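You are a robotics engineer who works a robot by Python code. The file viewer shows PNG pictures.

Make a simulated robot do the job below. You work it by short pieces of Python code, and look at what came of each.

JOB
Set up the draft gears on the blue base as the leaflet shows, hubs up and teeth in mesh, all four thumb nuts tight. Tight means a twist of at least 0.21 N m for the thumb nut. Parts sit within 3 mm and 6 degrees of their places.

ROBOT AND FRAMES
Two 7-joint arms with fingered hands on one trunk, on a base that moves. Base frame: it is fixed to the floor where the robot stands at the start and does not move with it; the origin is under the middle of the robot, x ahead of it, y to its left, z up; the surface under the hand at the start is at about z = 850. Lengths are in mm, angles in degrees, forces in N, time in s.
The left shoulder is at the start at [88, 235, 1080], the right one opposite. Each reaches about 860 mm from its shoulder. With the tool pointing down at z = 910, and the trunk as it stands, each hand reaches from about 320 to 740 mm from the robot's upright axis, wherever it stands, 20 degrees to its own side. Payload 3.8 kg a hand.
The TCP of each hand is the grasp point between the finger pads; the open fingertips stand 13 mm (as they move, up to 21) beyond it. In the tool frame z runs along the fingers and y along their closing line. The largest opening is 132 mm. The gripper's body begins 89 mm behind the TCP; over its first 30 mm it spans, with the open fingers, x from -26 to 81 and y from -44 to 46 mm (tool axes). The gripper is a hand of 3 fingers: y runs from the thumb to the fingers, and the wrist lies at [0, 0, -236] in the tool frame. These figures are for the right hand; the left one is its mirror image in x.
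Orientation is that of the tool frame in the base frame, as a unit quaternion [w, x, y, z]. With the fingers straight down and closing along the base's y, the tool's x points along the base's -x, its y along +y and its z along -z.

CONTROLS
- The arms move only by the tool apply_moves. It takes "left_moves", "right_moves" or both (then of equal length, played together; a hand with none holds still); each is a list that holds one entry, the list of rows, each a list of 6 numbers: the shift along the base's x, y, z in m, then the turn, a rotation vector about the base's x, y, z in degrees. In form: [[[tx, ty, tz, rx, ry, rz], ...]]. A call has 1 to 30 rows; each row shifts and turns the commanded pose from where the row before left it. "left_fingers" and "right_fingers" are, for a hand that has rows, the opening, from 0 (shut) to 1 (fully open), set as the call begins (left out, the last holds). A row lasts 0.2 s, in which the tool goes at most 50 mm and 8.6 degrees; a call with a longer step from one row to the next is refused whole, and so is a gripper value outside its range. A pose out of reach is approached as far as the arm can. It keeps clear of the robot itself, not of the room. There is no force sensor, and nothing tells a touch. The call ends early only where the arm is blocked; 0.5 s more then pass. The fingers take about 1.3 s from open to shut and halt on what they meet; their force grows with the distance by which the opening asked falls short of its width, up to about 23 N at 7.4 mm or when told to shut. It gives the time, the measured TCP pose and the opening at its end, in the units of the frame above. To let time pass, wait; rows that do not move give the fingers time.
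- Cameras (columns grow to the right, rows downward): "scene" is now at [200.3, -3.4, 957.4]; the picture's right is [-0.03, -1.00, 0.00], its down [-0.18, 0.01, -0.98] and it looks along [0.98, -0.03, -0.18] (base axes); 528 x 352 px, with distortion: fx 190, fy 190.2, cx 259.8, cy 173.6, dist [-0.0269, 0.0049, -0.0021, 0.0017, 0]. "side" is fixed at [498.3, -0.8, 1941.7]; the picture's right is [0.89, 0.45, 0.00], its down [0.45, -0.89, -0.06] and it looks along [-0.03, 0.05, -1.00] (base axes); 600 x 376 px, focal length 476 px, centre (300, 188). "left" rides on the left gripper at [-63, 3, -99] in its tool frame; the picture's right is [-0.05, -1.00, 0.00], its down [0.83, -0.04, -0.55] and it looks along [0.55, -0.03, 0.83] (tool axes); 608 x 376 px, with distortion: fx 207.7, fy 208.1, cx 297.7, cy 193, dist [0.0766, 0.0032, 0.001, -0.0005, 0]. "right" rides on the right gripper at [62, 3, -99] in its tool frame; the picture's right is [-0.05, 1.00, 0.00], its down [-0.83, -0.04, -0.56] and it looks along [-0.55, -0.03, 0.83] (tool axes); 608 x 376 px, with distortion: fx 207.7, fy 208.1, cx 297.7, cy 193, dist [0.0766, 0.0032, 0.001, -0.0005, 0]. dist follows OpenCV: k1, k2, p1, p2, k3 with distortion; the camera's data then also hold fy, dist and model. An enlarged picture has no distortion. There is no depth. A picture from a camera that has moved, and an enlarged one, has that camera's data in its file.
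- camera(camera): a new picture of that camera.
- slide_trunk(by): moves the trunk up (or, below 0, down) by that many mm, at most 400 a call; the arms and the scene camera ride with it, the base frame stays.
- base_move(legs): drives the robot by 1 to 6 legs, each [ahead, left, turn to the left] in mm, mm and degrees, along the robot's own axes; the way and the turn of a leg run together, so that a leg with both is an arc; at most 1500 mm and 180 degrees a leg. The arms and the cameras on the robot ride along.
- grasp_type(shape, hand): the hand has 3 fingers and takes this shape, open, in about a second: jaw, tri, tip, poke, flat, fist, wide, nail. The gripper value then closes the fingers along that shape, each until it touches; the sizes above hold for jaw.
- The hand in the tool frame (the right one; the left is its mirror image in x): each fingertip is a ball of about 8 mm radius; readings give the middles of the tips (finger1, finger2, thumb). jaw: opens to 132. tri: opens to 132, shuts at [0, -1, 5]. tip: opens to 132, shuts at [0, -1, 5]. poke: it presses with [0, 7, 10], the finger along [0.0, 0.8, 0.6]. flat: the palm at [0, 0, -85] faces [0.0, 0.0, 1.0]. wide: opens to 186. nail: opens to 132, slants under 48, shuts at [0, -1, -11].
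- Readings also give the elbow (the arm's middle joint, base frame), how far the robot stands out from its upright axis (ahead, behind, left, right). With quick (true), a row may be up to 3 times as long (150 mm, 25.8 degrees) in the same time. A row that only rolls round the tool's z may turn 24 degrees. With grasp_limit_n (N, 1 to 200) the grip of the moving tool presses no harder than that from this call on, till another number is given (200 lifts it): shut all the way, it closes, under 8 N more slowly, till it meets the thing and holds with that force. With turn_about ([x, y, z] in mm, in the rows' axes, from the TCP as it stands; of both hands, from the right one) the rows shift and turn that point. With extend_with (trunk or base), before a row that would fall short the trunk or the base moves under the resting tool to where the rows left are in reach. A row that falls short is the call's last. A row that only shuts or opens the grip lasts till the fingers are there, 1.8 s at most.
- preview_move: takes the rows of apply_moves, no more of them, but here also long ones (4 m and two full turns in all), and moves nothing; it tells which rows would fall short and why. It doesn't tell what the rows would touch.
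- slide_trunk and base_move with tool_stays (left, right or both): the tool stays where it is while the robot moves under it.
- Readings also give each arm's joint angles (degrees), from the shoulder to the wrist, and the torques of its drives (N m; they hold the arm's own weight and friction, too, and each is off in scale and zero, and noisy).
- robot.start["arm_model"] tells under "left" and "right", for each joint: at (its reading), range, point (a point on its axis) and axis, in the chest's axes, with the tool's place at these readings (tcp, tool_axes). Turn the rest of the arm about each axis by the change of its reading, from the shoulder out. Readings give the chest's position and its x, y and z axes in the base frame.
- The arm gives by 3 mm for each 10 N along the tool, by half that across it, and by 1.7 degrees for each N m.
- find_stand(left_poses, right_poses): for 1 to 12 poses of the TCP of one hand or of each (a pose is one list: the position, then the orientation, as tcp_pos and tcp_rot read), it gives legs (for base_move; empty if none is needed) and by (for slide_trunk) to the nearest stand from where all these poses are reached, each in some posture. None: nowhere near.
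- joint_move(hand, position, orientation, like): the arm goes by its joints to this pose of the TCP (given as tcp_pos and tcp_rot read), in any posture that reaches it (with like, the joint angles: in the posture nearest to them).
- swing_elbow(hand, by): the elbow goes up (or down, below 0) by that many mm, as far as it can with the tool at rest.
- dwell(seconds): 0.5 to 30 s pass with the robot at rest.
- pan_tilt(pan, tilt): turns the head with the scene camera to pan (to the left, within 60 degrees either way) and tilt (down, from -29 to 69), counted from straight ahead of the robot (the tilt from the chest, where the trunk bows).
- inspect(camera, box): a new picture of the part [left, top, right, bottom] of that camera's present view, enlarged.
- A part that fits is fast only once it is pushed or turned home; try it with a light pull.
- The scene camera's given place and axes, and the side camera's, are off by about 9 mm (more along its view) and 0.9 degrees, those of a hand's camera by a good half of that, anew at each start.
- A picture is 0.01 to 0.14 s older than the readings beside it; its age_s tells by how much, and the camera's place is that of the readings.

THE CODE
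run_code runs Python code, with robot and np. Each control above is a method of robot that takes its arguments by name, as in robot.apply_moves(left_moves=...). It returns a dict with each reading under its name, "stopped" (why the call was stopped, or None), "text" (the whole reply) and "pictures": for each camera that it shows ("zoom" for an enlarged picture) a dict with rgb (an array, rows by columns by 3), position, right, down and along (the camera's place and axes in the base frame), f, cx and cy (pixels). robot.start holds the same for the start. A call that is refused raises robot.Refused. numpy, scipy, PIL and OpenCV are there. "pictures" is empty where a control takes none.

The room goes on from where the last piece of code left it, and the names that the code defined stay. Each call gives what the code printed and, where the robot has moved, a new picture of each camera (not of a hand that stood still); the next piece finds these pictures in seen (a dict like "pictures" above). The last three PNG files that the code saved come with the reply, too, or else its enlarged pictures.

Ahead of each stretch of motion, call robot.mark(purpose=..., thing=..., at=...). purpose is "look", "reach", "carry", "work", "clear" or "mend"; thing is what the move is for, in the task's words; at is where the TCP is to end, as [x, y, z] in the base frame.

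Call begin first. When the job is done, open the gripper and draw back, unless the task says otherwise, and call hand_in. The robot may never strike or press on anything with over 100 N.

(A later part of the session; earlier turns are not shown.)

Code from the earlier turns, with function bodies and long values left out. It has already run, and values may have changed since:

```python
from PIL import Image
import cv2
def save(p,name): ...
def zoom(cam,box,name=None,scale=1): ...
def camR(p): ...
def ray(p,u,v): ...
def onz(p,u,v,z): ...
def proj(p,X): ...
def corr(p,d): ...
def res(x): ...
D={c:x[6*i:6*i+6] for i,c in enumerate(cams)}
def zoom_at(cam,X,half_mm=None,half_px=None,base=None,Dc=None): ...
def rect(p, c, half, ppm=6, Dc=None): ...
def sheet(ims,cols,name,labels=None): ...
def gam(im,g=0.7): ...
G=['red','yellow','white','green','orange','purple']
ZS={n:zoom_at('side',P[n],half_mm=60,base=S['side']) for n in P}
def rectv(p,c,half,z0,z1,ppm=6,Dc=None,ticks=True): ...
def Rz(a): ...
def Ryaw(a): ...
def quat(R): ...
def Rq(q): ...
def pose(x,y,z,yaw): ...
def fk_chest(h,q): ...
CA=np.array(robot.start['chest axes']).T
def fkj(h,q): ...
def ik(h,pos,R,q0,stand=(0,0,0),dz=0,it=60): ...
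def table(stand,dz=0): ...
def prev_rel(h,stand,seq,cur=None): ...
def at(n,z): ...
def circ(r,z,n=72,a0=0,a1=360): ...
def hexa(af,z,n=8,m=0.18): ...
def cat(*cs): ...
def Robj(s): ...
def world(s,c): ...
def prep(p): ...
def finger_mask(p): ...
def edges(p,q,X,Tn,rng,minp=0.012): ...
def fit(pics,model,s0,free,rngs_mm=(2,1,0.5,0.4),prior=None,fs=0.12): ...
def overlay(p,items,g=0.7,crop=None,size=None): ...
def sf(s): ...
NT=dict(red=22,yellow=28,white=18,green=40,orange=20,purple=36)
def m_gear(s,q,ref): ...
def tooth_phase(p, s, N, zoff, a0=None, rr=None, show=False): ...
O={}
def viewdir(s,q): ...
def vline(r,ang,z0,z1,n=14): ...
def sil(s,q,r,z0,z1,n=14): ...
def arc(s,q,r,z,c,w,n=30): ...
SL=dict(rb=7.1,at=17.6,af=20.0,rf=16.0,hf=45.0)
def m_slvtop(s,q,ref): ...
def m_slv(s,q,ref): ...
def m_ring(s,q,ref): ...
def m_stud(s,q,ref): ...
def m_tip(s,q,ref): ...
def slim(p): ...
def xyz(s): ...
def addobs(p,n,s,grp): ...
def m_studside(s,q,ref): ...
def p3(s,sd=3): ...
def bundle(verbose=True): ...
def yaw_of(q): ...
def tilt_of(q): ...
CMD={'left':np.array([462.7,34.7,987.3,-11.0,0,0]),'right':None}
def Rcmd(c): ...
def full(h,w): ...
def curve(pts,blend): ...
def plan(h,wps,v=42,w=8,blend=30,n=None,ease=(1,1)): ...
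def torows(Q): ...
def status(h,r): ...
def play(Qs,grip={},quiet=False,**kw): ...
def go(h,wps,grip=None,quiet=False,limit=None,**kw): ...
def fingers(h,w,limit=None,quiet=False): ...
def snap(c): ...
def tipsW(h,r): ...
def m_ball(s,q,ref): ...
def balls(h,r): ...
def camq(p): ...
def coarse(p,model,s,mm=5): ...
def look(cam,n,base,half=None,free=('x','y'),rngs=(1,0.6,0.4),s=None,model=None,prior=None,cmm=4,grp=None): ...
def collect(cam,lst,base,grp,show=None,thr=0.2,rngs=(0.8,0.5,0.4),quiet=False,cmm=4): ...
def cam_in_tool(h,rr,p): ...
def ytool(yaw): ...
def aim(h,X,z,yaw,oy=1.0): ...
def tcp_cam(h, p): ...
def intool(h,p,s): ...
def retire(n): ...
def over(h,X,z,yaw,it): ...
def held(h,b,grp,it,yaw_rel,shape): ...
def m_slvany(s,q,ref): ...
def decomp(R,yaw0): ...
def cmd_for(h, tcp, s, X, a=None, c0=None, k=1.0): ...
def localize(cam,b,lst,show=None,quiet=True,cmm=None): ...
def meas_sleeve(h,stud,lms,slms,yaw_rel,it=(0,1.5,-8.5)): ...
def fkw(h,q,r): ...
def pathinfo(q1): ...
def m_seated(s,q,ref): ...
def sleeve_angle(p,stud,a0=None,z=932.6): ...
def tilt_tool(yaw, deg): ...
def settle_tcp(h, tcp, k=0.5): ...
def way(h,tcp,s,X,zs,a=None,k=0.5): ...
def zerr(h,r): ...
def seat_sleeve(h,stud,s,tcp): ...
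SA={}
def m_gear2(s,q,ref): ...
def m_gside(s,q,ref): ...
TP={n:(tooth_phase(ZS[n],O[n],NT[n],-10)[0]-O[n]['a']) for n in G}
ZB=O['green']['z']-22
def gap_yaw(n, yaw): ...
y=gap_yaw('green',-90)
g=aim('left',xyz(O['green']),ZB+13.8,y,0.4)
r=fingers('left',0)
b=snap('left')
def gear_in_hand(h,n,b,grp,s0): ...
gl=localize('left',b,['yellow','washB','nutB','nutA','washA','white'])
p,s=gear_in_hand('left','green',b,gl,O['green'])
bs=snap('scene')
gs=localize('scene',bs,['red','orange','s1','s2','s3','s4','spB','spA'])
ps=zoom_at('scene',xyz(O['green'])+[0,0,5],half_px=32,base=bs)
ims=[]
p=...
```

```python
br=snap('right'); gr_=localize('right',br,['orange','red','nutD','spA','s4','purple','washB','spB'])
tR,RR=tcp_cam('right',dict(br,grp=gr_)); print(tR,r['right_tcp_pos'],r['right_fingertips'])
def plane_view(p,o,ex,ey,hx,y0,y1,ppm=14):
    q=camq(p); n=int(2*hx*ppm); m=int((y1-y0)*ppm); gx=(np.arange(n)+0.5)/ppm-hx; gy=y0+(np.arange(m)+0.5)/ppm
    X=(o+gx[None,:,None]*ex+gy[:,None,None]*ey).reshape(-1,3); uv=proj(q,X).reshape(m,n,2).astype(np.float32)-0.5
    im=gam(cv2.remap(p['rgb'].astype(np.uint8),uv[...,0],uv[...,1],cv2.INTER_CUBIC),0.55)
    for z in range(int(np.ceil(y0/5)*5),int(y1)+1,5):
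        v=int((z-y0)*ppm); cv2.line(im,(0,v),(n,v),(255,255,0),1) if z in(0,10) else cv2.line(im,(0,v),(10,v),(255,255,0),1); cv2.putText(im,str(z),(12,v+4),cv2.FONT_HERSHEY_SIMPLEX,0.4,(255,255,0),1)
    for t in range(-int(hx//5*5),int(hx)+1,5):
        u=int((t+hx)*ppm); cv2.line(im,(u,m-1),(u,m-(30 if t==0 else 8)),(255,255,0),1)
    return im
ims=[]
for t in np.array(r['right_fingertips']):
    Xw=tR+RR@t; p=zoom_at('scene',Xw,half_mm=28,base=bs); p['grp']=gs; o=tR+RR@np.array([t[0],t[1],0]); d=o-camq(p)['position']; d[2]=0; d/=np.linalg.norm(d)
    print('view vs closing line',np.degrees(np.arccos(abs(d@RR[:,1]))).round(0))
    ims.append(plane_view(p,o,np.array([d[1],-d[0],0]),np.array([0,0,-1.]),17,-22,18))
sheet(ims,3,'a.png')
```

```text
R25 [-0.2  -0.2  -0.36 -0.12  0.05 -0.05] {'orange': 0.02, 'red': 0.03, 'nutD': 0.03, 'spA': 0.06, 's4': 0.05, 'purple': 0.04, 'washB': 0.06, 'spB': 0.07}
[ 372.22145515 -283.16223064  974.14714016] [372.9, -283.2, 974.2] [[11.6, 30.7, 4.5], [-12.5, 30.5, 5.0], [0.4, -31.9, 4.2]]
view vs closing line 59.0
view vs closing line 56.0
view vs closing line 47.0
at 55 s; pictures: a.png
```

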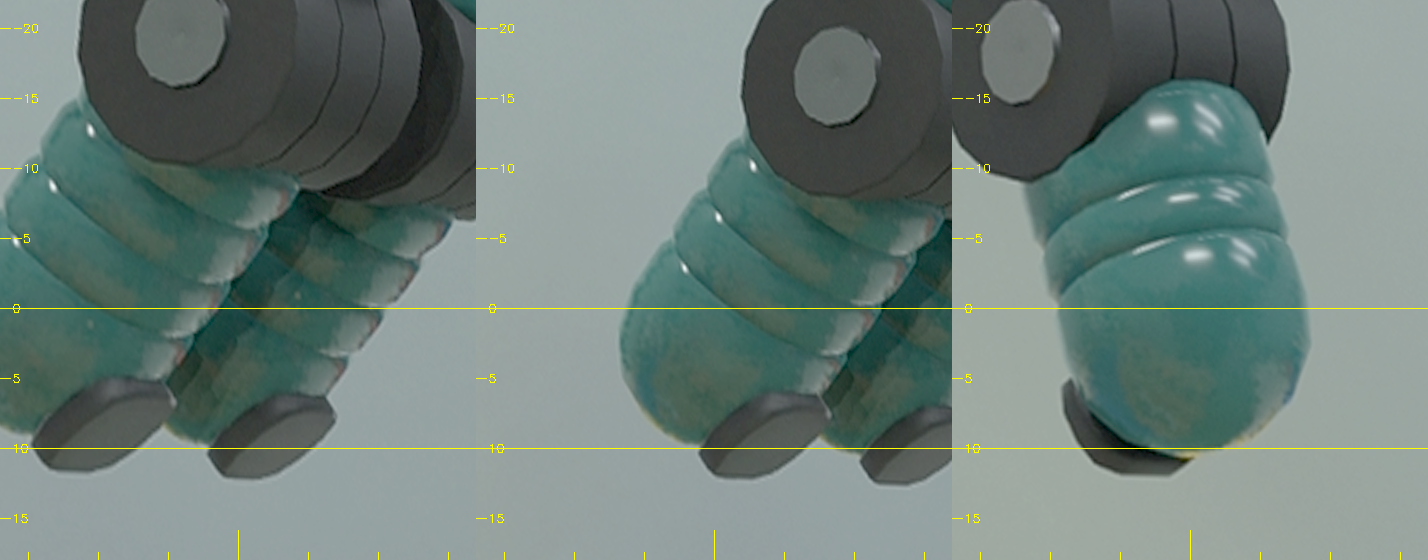

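```python
robot.mark(purpose='mend',thing='green gear',at=[590,90,876])
c=CMD['left'].copy(); up=c.copy(); up[2]=884; dn=c.copy(); dn[2]=875.4
Q=np.array([c,(c+up)/2,up,up,up,up*0.6+dn*0.4,up*0.2+dn*0.8,dn])
r=play({'left':Q},{'left':120})
b=snap('left'); gl=localize('left',b,['green','yellow','washB','nutB','nutA','washA','white'])
print((tcp_cam('left',dict(b,grp=gl))[0]-CMD['left'][:3]).round(2), intool('left',dict(b,grp=gl),O['green'])[0].round(2))
bs=snap('scene'); gs=localize('scene',bs,['red','orange','s1','s2','s3','s4','spB','spA'])
ps=zoom_at('scene',tipsW('left',r)[2],half_px=30,base=bs); ps['grp']=gs
Image.fromarray(rectv(ps,tipsW('left',r)[2],30,855,895,14,Dc=D['scene'])).save('a.png')
```

```text
left t=56.9 cmd=[590.4, 90.0, 875.4, -90.3, 0.0, 0.0] err=[-0.4, 0.1, 0.3] rot=[0.08, -0.08, 0.04] w=120.5 tips=[[-11.8, 68.5, 4.5], [12.5, 68.2, 4.6], [0.4, -69.9, 4.0]] q=[105.9, 71.6, -71.2, 100.6, -84.3, 89.5, -116.0] tq=[13.29, 3.72, 6.24, -0.26, 0.07, -0.17, 0.15] stop=None
L26 [ 0.42  0.67  0.07 -0.01  0.06 -0.02] {'green': 0.03, 'yellow': 0.05, 'nutB': 0.03, 'nutA': 0.01, 'washA': 0.05}
[ 0.93  0.72 -0.46] [ -0.51  -0.82 -11.26]
C27 [ 0.05  0.04  0.02  0.03 -0.   -0.04] {'red': 0.03, 'orange': 0.1, 's2': 0.15, 'spB': 0.08, 'spA': 0.1}
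at 57 s; pictures: scene, left, side, a.png
```

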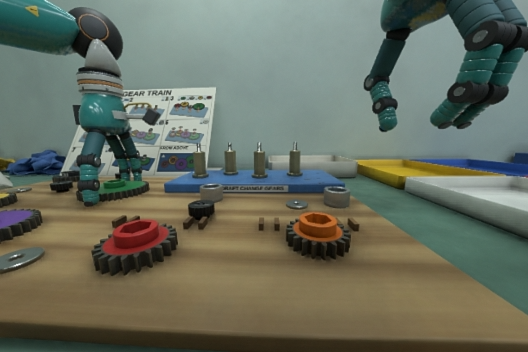

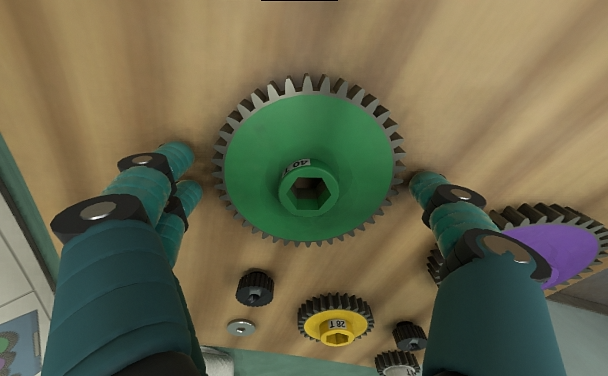

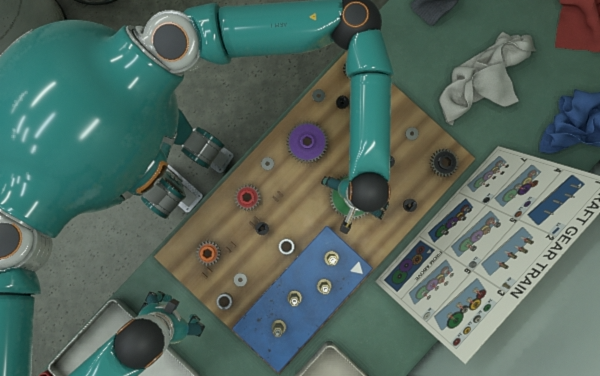

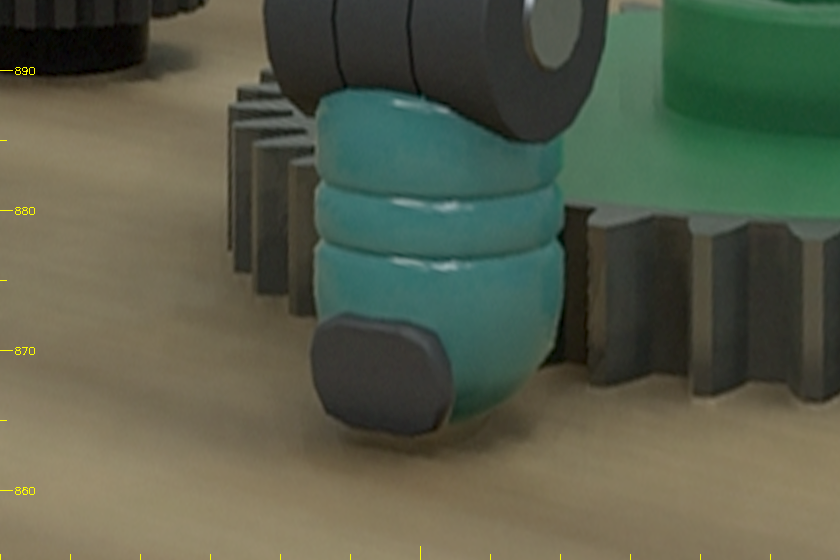

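```python
robot.mark(purpose='reach',thing='green gear',at=[590,90,875])
c=CMD['left'].copy(); dn=c.copy(); dn[2]-=0.7
r=play({'left':np.array([c,dn,dn,dn,dn,dn])},{'left':0},grasp_limit_n=14)
b=snap('left'); gl=localize('left',b,['yellow','washB','nutB','nutA','washA','white'])
p,s=gear_in_hand('left','green',b,gl,O['green']); print(sf(s),intool('left',p,s)[0].round(2))
Image.fromarray(overlay(p,[(m_gear,s)]+balls('left',r),crop=1.1,size=600)).save('a.png')
```

```text
left t=58.6 cmd=[590.4, 90.0, 874.7, -90.3, 0.0, 0.0] err=[-0.4, 0.0, 0.8] rot=[0.16, -0.16, 0.04] w=95.3 tips=[[-12.0, 55.0, 4.8], [11.9, 55.6, 5.7], [0.4, -58.9, 3.7]] q=[105.9, 71.7, -71.2, 100.9, -84.5, 89.2, -115.8] tq=[12.47, 3.61, 5.28, -0.11, 0.19, -0.02, 0.09] stop=None
L28 [-0.04  0.82  0.07 -0.02  0.01 -0.05] {'yellow': 0.05, 'nutB': 0.02, 'nutA': 0.03, 'washA': 0.04}
{'x': 590.39, 'y': 90.14, 'z': 886.17, 'a': 0.72, 'af': 20.6, 'rd': 45.62, 'hh': 10.0, 'rms': 0.04, 'n': 120.0, 'inl': 116.0, 'rh': 16.0, 'tx': 0.24, 'ty': 0.03} [ -0.52  -0.76 -11.3 ]
at 59 s; pictures: scene, left, side, a.png
```

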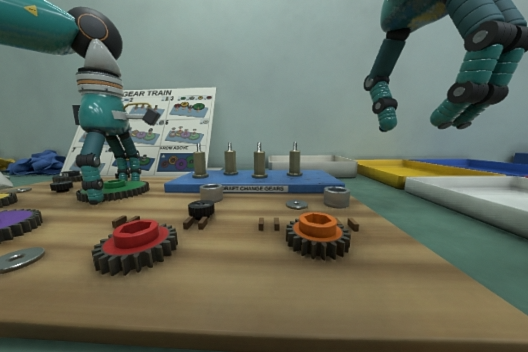

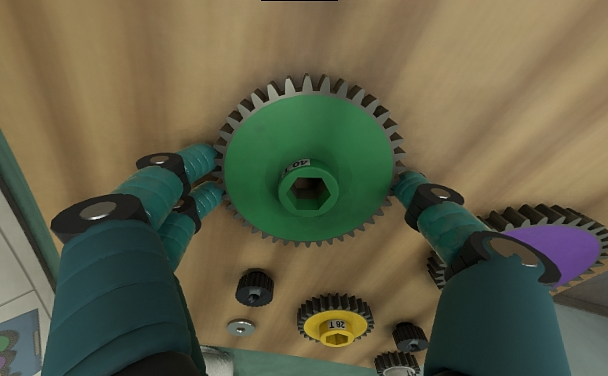

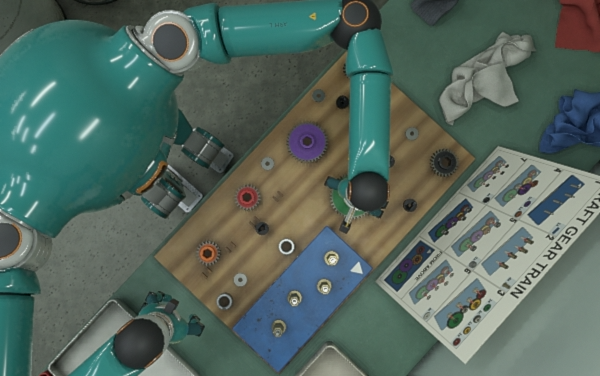

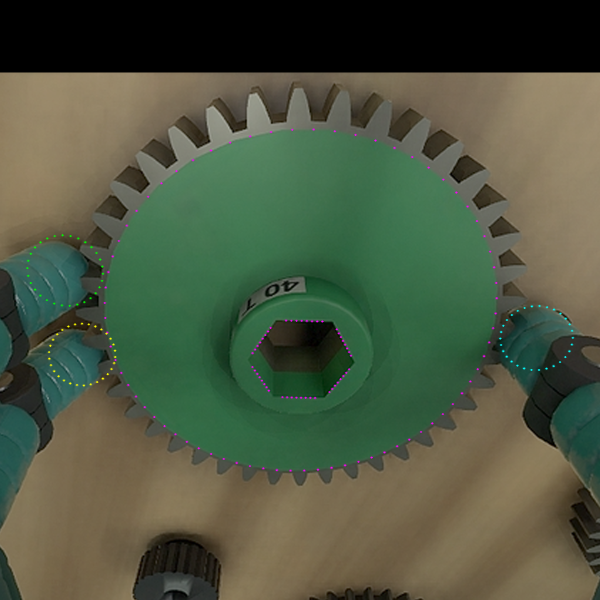

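```python
retire('green')
robot.mark(purpose='carry',thing='green gear',at=[573,-241,900])
c=CMD['left'].copy()
r=go('left',[[c[0],c[1],900,c[3]]],v=12)
b=snap('left'); gl=localize('left',b,['yellow','washB','nutB','nutA','washA','white'])
s0=dict(s,z=s['z']+25); p,s=gear_in_hand('left','green',b,gl,s0); it,Rr=intool('left',p,s); print(sf(s),it.round(2))
```

```text
left t=59.7 cmd=[590.4, 90.0, 900.0, -90.3, 0.0, 0.0] err=[-0.4, -0.5, 2.1] rot=[0.08, 0.08, -0.04] w=94.4 tips=[[-12.0, 53.9, 4.4], [11.6, 54.2, 4.4], [0.3, -59.7, 3.2]] q=[108.1, 72.1, -69.8, 100.1, -82.5, 92.3, -116.0] tq=[16.05, 3.32, 8.33, -1.29, 0.1, -0.04, 0.11] stop=None
L29 [ 0.21 -0.21 -0.02 -0.05 -0.02  0.  ] {'yellow': 0.03, 'nutB': 0.04, 'nutA': 0.05, 'washA': 0.04, 'white': 0.02}
{'x': 589.38, 'y': 90.18, 'z': 910.5, 'a': 0.39, 'af': 20.6, 'rd': 45.62, 'hh': 10.0, 'rms': 0.05, 'n': 120.0, 'inl': 113.0, 'rh': 16.0, 'tx': 0.41, 'ty': 0.24} [ -0.6   -1.7  -10.17]
at 60 s; pictures: scene, left, side, 485_zoom.png, 486_zoom.png, 487_zoom.png
```

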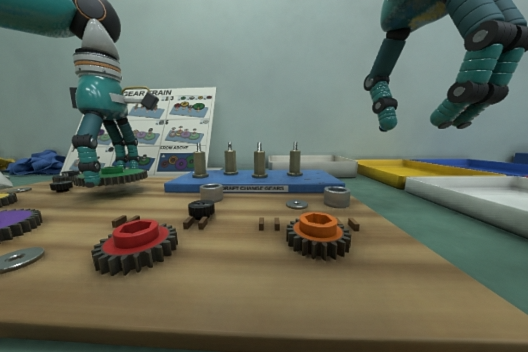

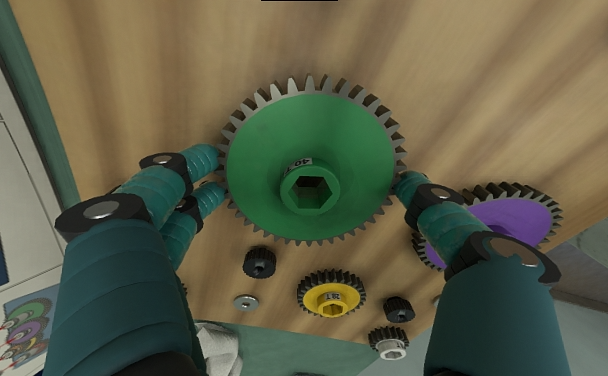

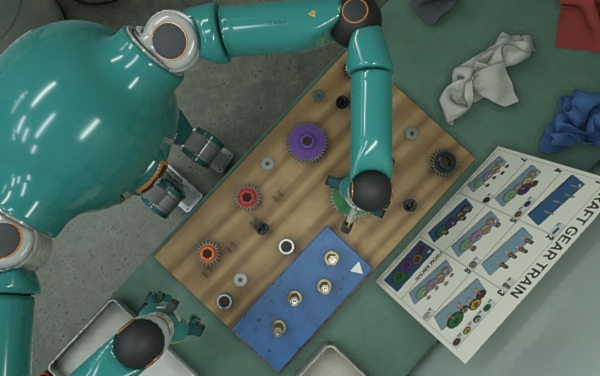

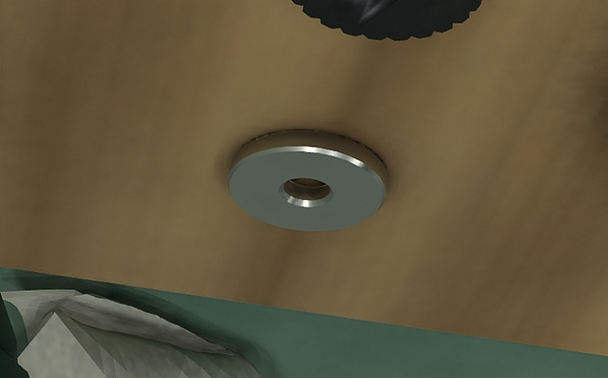

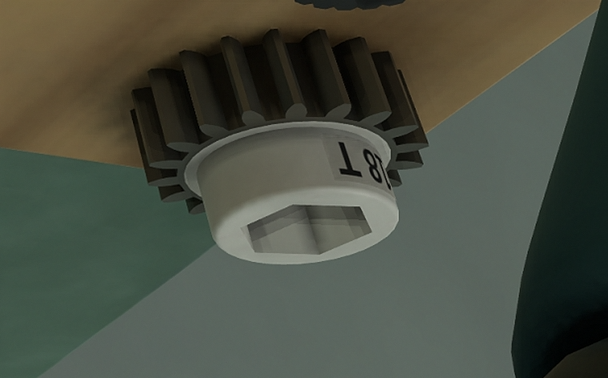

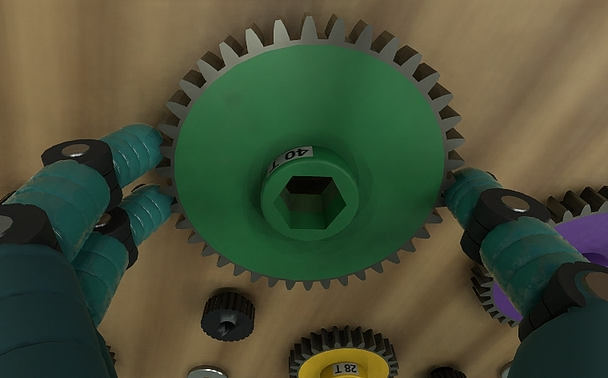

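```python
def inhand(h,n,s_prev_tool,b=None):
    # pose of the held gear in the tool frame, from the hand camera alone
    b=b or snap(h); t,Rt=tcp_cam(h,b); it,ar=s_prev_tool; X=t+Rt@it
    s0=dict(O[n],x=X[0],y=X[1],z=X[2],a=CMD[h][3]+ar,tx=CMD[h][4],ty=CMD[h][5])
    p,s=gear_in_hand(h,n,b,None,s0); return p,s,intool(h,p,s)[0]
IH=(it,s['a']-CMD['left'][3])
p,s,it1=inhand('left','green',IH); print(it1.round(2),sf(s))
r=robot.dwell(seconds=1.0); print(r['time_s'],r['left_width'],r['left_fingertips'])
p,s,it2=inhand('left','green',IH); print(it2.round(2),sf(s))
Image.fromarray(overlay(p,[(m_gear,s)],crop=1.4,size=400)).save('a.png')
```

```text
[ -0.62  -1.7  -10.16] {'x': 589.14, 'y': 90.45, 'z': 910.56, 'a': 0.2, 'af': 20.6, 'rd': 45.62, 'hh': 10.0, 'rms': 0.04, 'n': 119.0, 'inl': 113.0, 'rh': 16.0, 'tx': 0.41, 'ty': 0.24}
60.7 94.4 [[-12.0, 53.9, 4.4], [11.6, 54.2, 4.4], [0.3, -59.7, 3.2]]
[ -0.61  -1.7  -10.14] {'x': 589.12, 'y': 90.25, 'z': 910.14, 'a': 0.28, 'af': 20.6, 'rd': 45.62, 'hh': 10.0, 'rms': 0.04, 'n': 119.0, 'inl': 113.0, 'rh': 16.0, 'tx': 0.51, 'ty': 0.26}
at 61 s; pictures: scene, side, a.png
```

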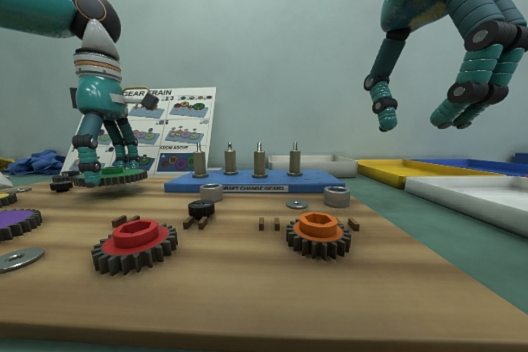

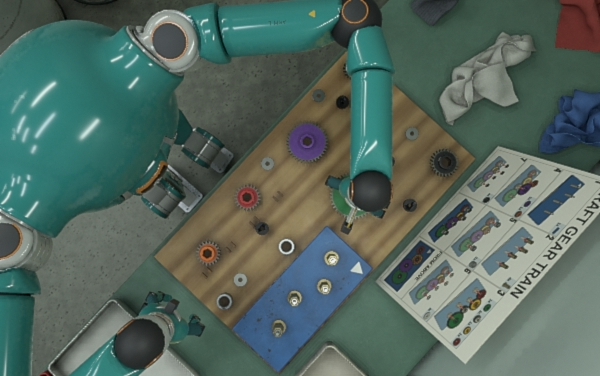

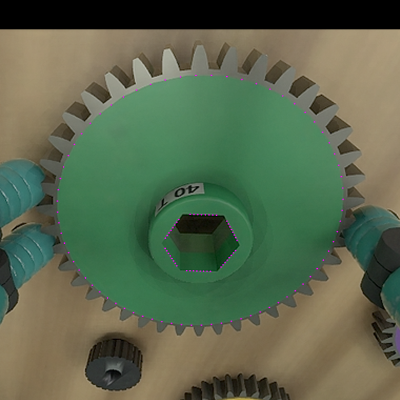

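```python
def gear_wps(h,stud,it,yaw,zbot):
    X=xyz(O[stud]); t=over(h,X,zbot+22+it[2],yaw,it); return t
it=it2; ar=s['a']-CMD['left'][3]; IH=(it,ar); yaw=SA['s4']-ar; yaw=-60+(yaw+60+30)%60-30; print(yaw)
ZT=O['s4']['z']; c=CMD['left'].copy(); T1=gear_wps('left','s4',it,yaw,ZT-17+5)
r=go('left',[[c[0],c[1],980,c[3]],[T1[0],T1[1],977,yaw],T1],blend=[45,10],v=34)
def m_gany(s,q,ref):
    d=viewdir(ref,q); bb=np.degrees(np.arctan2(d[1],d[0]))
    if d[2]>40: return m_gear(s,q,ref)
    return cat(vline(16,bb+87,-8,-2,5),vline(16,bb-87,-8,-2,5))
def m_gshow(s,q,ref):
    d=viewdir(ref,q); bb=np.degrees(np.arctan2(d[1],d[0])); R_=s['rd']+6.88
    return cat(vline(16,bb+87,-8,-1,5),vline(16,bb-87,-8,-1,5),circ(16,0,16,bb-90,bb+90),circ(R_,-22,50,bb-85,bb+85),circ(R_,-10,50,bb-85,bb+85))
def m_slvshow(s,q,ref):
    d=viewdir(ref,q); b=np.degrees(np.arctan2(d[1],d[0])); Rr=s['af']/np.sqrt(3)
    return cat(hexa(s['at'],0,4,0.1),*[vline(Rr,60*k,-20,-2,8) for k in range(6) if abs((60*k-b+180)%360-180)<120])
def meas_gear(h,n,stud,lms,slms=('orange','red','s1','s2','s3','s4','spB','spA'),IH_=None):
    b=snap(h); bs=snap('scene'); g=localize(h,b,lms); gs=localize('scene',bs,[x for x in slms if x!=n])
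    b['grp']=g; t,Rt=tcp_cam(h,b); it,ar=IH_ or IH; X=t+Rt@it
    s0=dict(O[n],x=X[0],y=X[1],z=X[2],a=CMD[h][3]+ar,tx=CMD[h][4],ty=CMD[h][5])
    p,s=gear_in_hand(h,n,b,g,s0); ps=zoom_at('scene',xyz(s)-[0,0,18],half_px=max(30,(s['rd']+12)*0.55),base=bs); ps['grp']=gs
    print(sf(s)); bot=xyz(s)+Robj(s)@[0,0,-22]; Xs=xyz(O[stud])
    print('bottom-sleevetop',(bot-Xs+[0,0,17]).round(2),'hex diff',round((s['a']-SA[stud]+30)%60-30,2),'in tool',intool(h,p,s)[0].round(2),'tcp-cmd',(t-CMD[h][:3]).round(2))
    sl=dict(SL,x=Xs[0],y=Xs[1],z=Xs[2]-17,a=SA[stud])
    Image.fromarray(overlay(ps,[(m_gshow,s),(m_slvshow,sl)])).save('a.png'); Image.fromarray(overlay(p,[(m_gear,s)],crop=1.45,size=600)).save('b.png')
    return s,t,p,ps
s,tcp,p,ps=meas_gear('left','green','s4',['s1','s2','s3','spA','nutD','red','washC','orange','purple','spB','yellow','washB'])
```

```text
-60.121747924470014
left t=64.0 cmd=[574.7, -240.1, 949.2, -60.1, 0.0, 0.0] err=[-0.5, 0.1, 0.4] rot=[0.06, 0.1, -0.14] w=33.3 tips=[[-11.6, 19.8, 5.6], [11.7, 19.4, 5.3], [0.1, -30.6, 3.8]] q=[128.8, 15.3, -74.5, 44.0, -82.5, 97.1, -82.1] tq=[16.96, 4.18, 3.55, -0.02, 0.11, -0.17, 0.2] stop=None
L30 [-0.64 -0.46  0.22  0.06 -0.02 -0.03] {'s3': 0.04, 'spA': 0.05, 'nutD': 0.07, 'red': 0.07, 'purple': 0.1, 'spB': 0.01, 'washB': 0.07}
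C31 [ 0.04 -0.09  0.13  0.04  0.03  0.01] {'orange': 0.03, 'red': 0.0, 'spB': 0.03, 'spA': 0.01}
{'x': 574.43, 'y': -239.53, 'z': 968.4, 'a': 14.8, 'af': 20.6, 'rd': 45.62, 'hh': 10.0, 'rms': 0.04, 'n': 20.0, 'inl': 18.0, 'rh': 16.0, 'tx': -2.4, 'ty': -5.59}
bottom-sleevetop [ 3.34  0.87 14.48] hex diff -15.65 in tool [ -0.76   0.36 -18.58] tcp-cmd [-0.89  0.92  0.41]
at 65 s; pictures: scene, left, side, a.png, b.png
```

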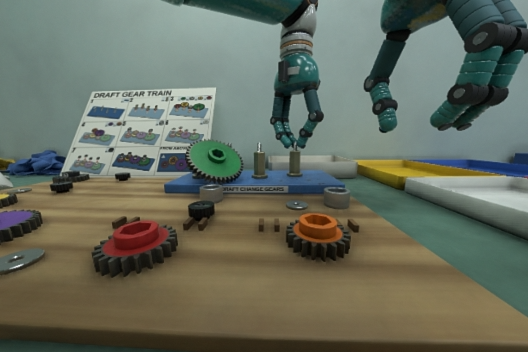

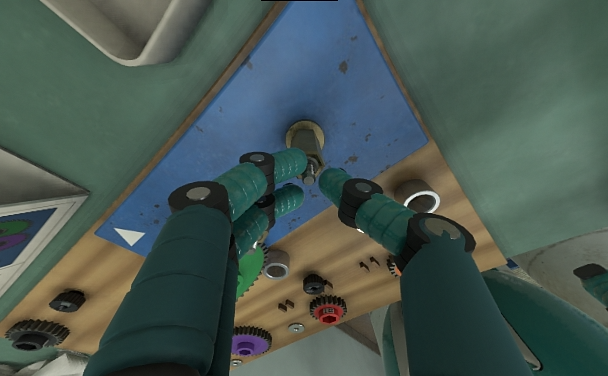

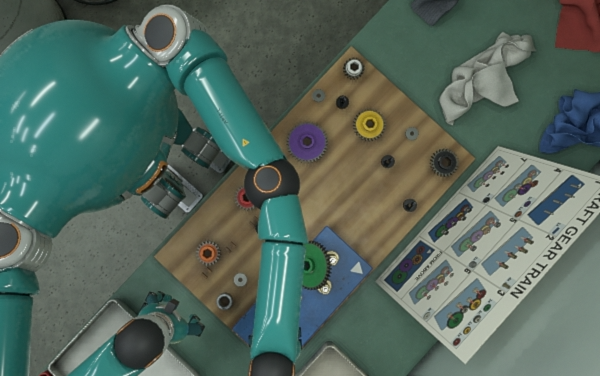

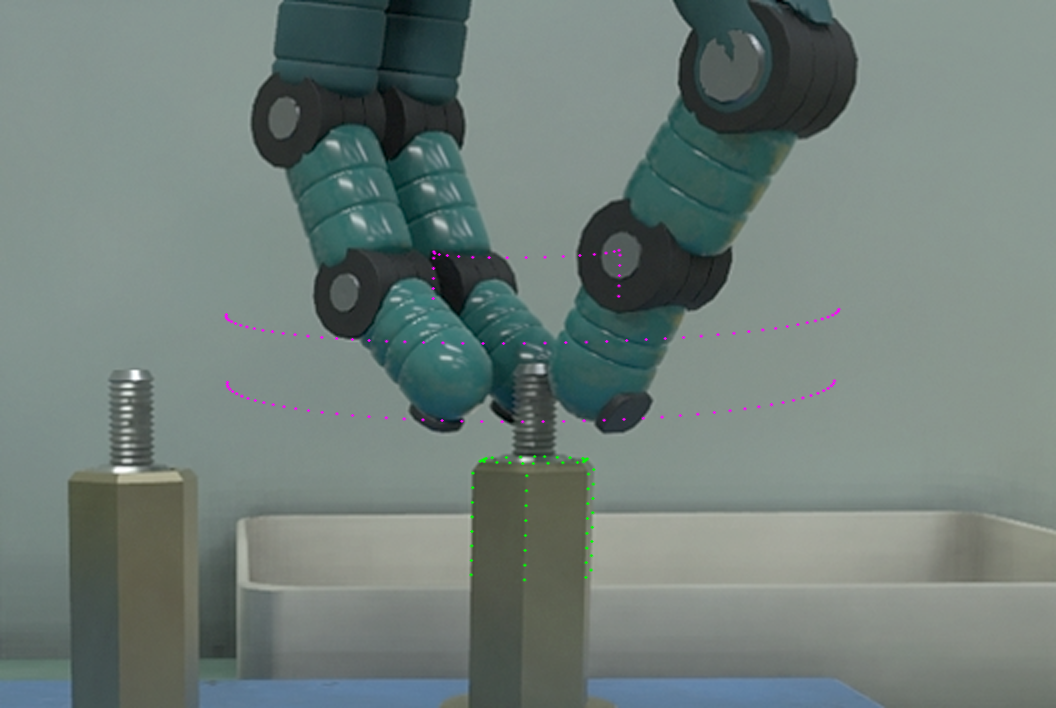

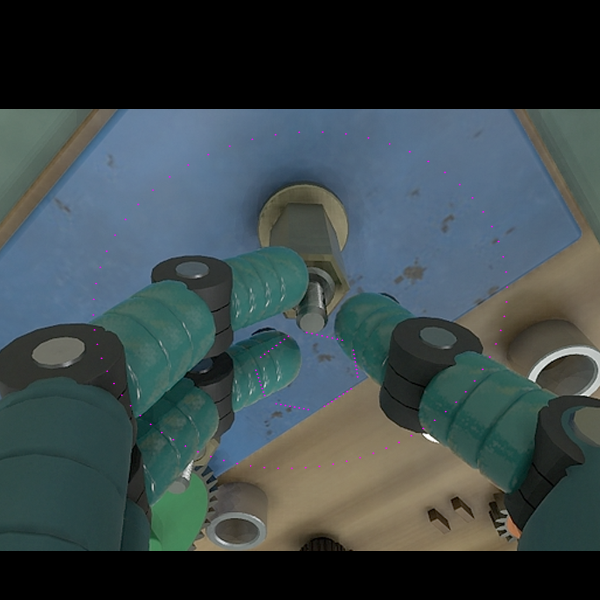

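```python
bs=snap('scene'); bd=snap('side'); r=robot.preview_move(left_moves=[[[0,0,0.03,0,0,0]]]); print(r['text'])
zoom('scene',[160,125,275,205],'a.png',2); zoom('side',[275,215,385,320],'b.png',2)
br=snap('right'); 
p=zoom_at('right',[590,-85,920],half_px=70,base=br); Image.fromarray(cv2.resize(gam(p['rgb']),None,fx=1.6,fy=1.6)).save('c.png')
```

```text
every row is in reach
left fingertips at the last pose, as now bent (base frame): [[586.0, -247.0, 974.0], [574.0, -226.0, 974.0], [560.0, -248.0, 975.0]]
at 65 s; pictures: scene, side, a.png, b.png, c.png
```

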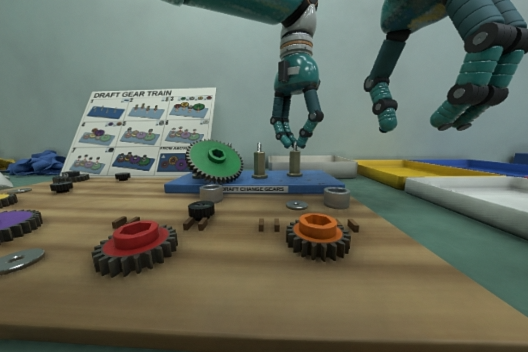

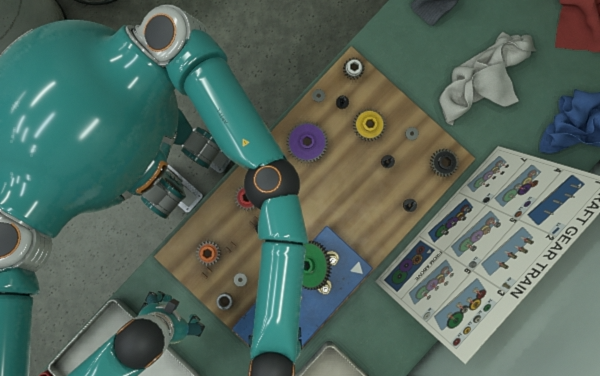

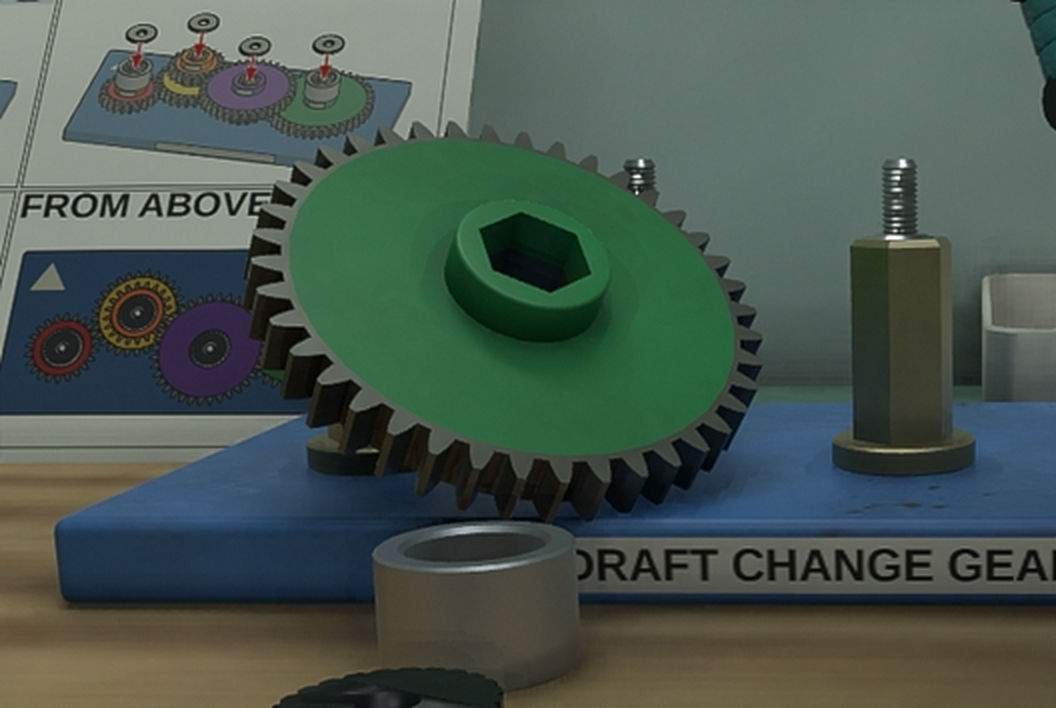

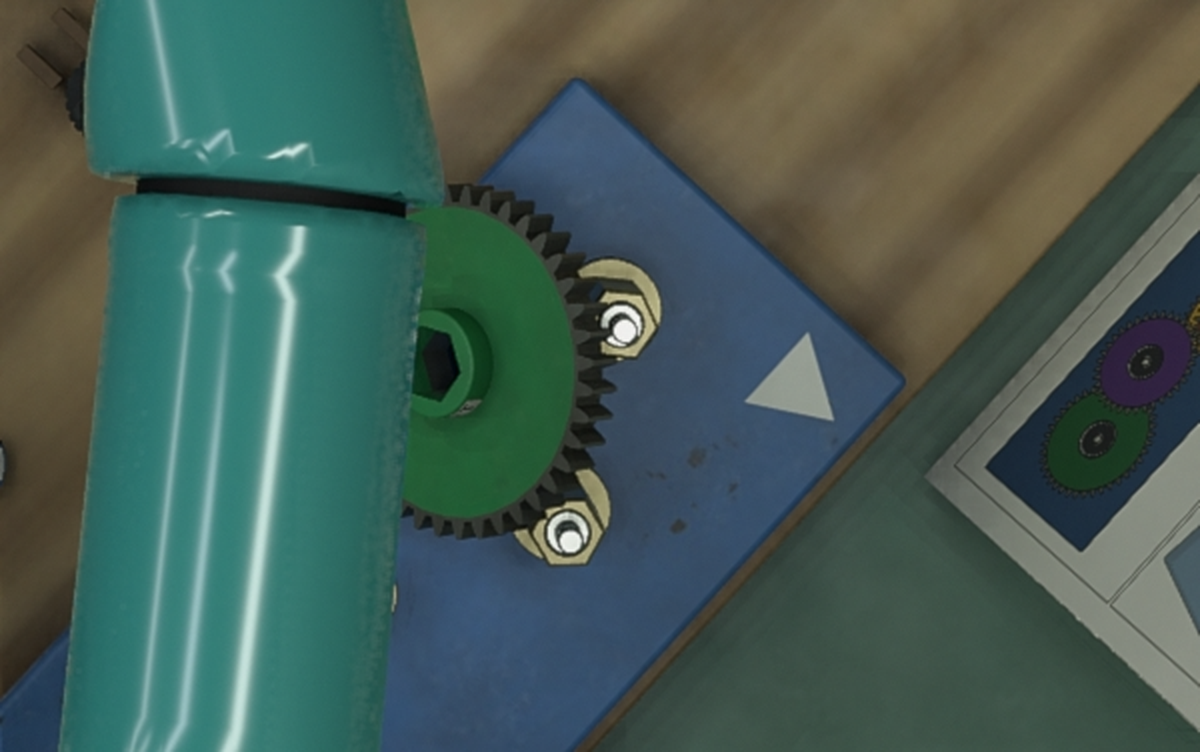

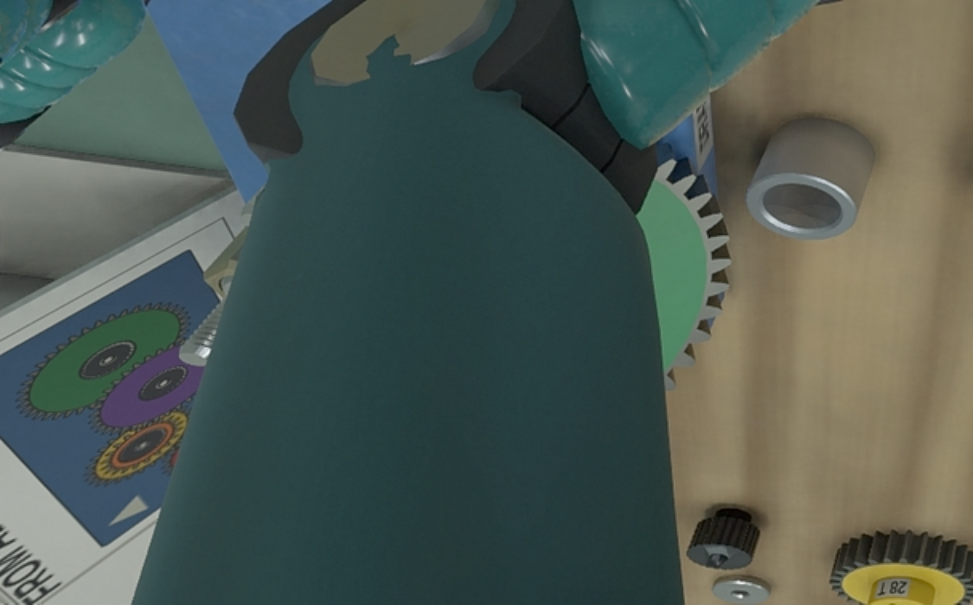

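```python
# load seen in the joint torques when the gear was lifted
q=np.array([108.1,72.1,-69.8,100.1,-82.5,92.3,-116.0]); _,_,J,_=fkj('left',q); tz=(J[:3].T@(CA.T@[0,0,1.]))/1000
dt=np.array([16.05,3.32,8.33,-1.29,0.1,-0.04,0.11])-np.array([13.1,2.8,5.85,-0.4,0.1,-0.12,0.13]); print(tz.round(3),dt.round(2),(tz[:4]@dt[:4])/(tz[:4]@tz[:4]))
robot.mark(purpose='mend',thing='green gear',at=[462,353,940])
c=CMD['left'].copy()
Q1=np.array([c,c+[0,0,1,0,0,0],c+[0,0,6,0,0,0]]); CMD['left']=Q1[-1].copy()
Xw=xyz(O['white']); Q2=plan('left',[[c[0],c[1],1020,c[3]],[Xw[0]+25,Xw[1]-120,1000,-80],[Xw[0],Xw[1],940,-80]],blend=[30,60]); CMD['left']=c
r=play({'left':np.vstack([Q1,Q2[1:]])},{'left':66},grasp_limit_n=200)
bs=snap('scene'); bd=snap('side'); gs=localize('scene',bs,['red','orange','s3','s4','spB','spA'])
collect('side',['s1','s2','s3','s4','spA','nutD','washD'],bd,'side')
pd=zoom_at('side',[575,-85,925],half_mm=85,base=bd); ps=zoom_at('scene',[575,-82,920],half_px=40,base=bs); ps['grp']=gs
Image.fromarray(overlay(pd,[])).save('a.png'); Image.fromarray(overlay(ps,[])).save('b.png')
```

```text
[ 0.441  0.123  0.324 -0.038 -0.     0.     0.   ] [ 2.95  0.52  2.48 -0.89  0.    0.08 -0.02] 6.971232255111828
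left t=69.3 cmd=[462.4, 352.9, 940.0, -80.0, 0.0, 0.0] err=[-0.6, -0.2, 0.0] rot=[-0.1, 0.24, 0.3] w=66.2 tips=[[-12.1, 41.7, 4.7], [12.2, 41.6, 4.8], [0.1, -43.2, 3.6]] q=[100.9, 124.9, -71.9, 119.7, -69.5, 85.8, -138.8] tq=[2.63, 2.4, 5.06, -1.16, 0.09, -0.05, 0.22] stop=None
C32 [ 0.01  0.03  0.08  0.02  0.02 -0.01] {'red': 0.01, 'orange': 0.01, 'spB': 0.01, 'spA': 0.01}
side s1 [-0.1  0.1  0. ] 0.09; s2 [-0.1  0.1  0. ] 0.05; s3 [-0.1  0.1  0. ] 0.07; s4 [0.  0.1 0. ] 0.06; spA [-0.1  0.   0. ] 0.10; nutD(x) [-0.   0.2 -0. ] 0.22; washD [-0.2  0.   0. ] 0.15
at 69 s; pictures: scene, left, side, a.png, b.png
```

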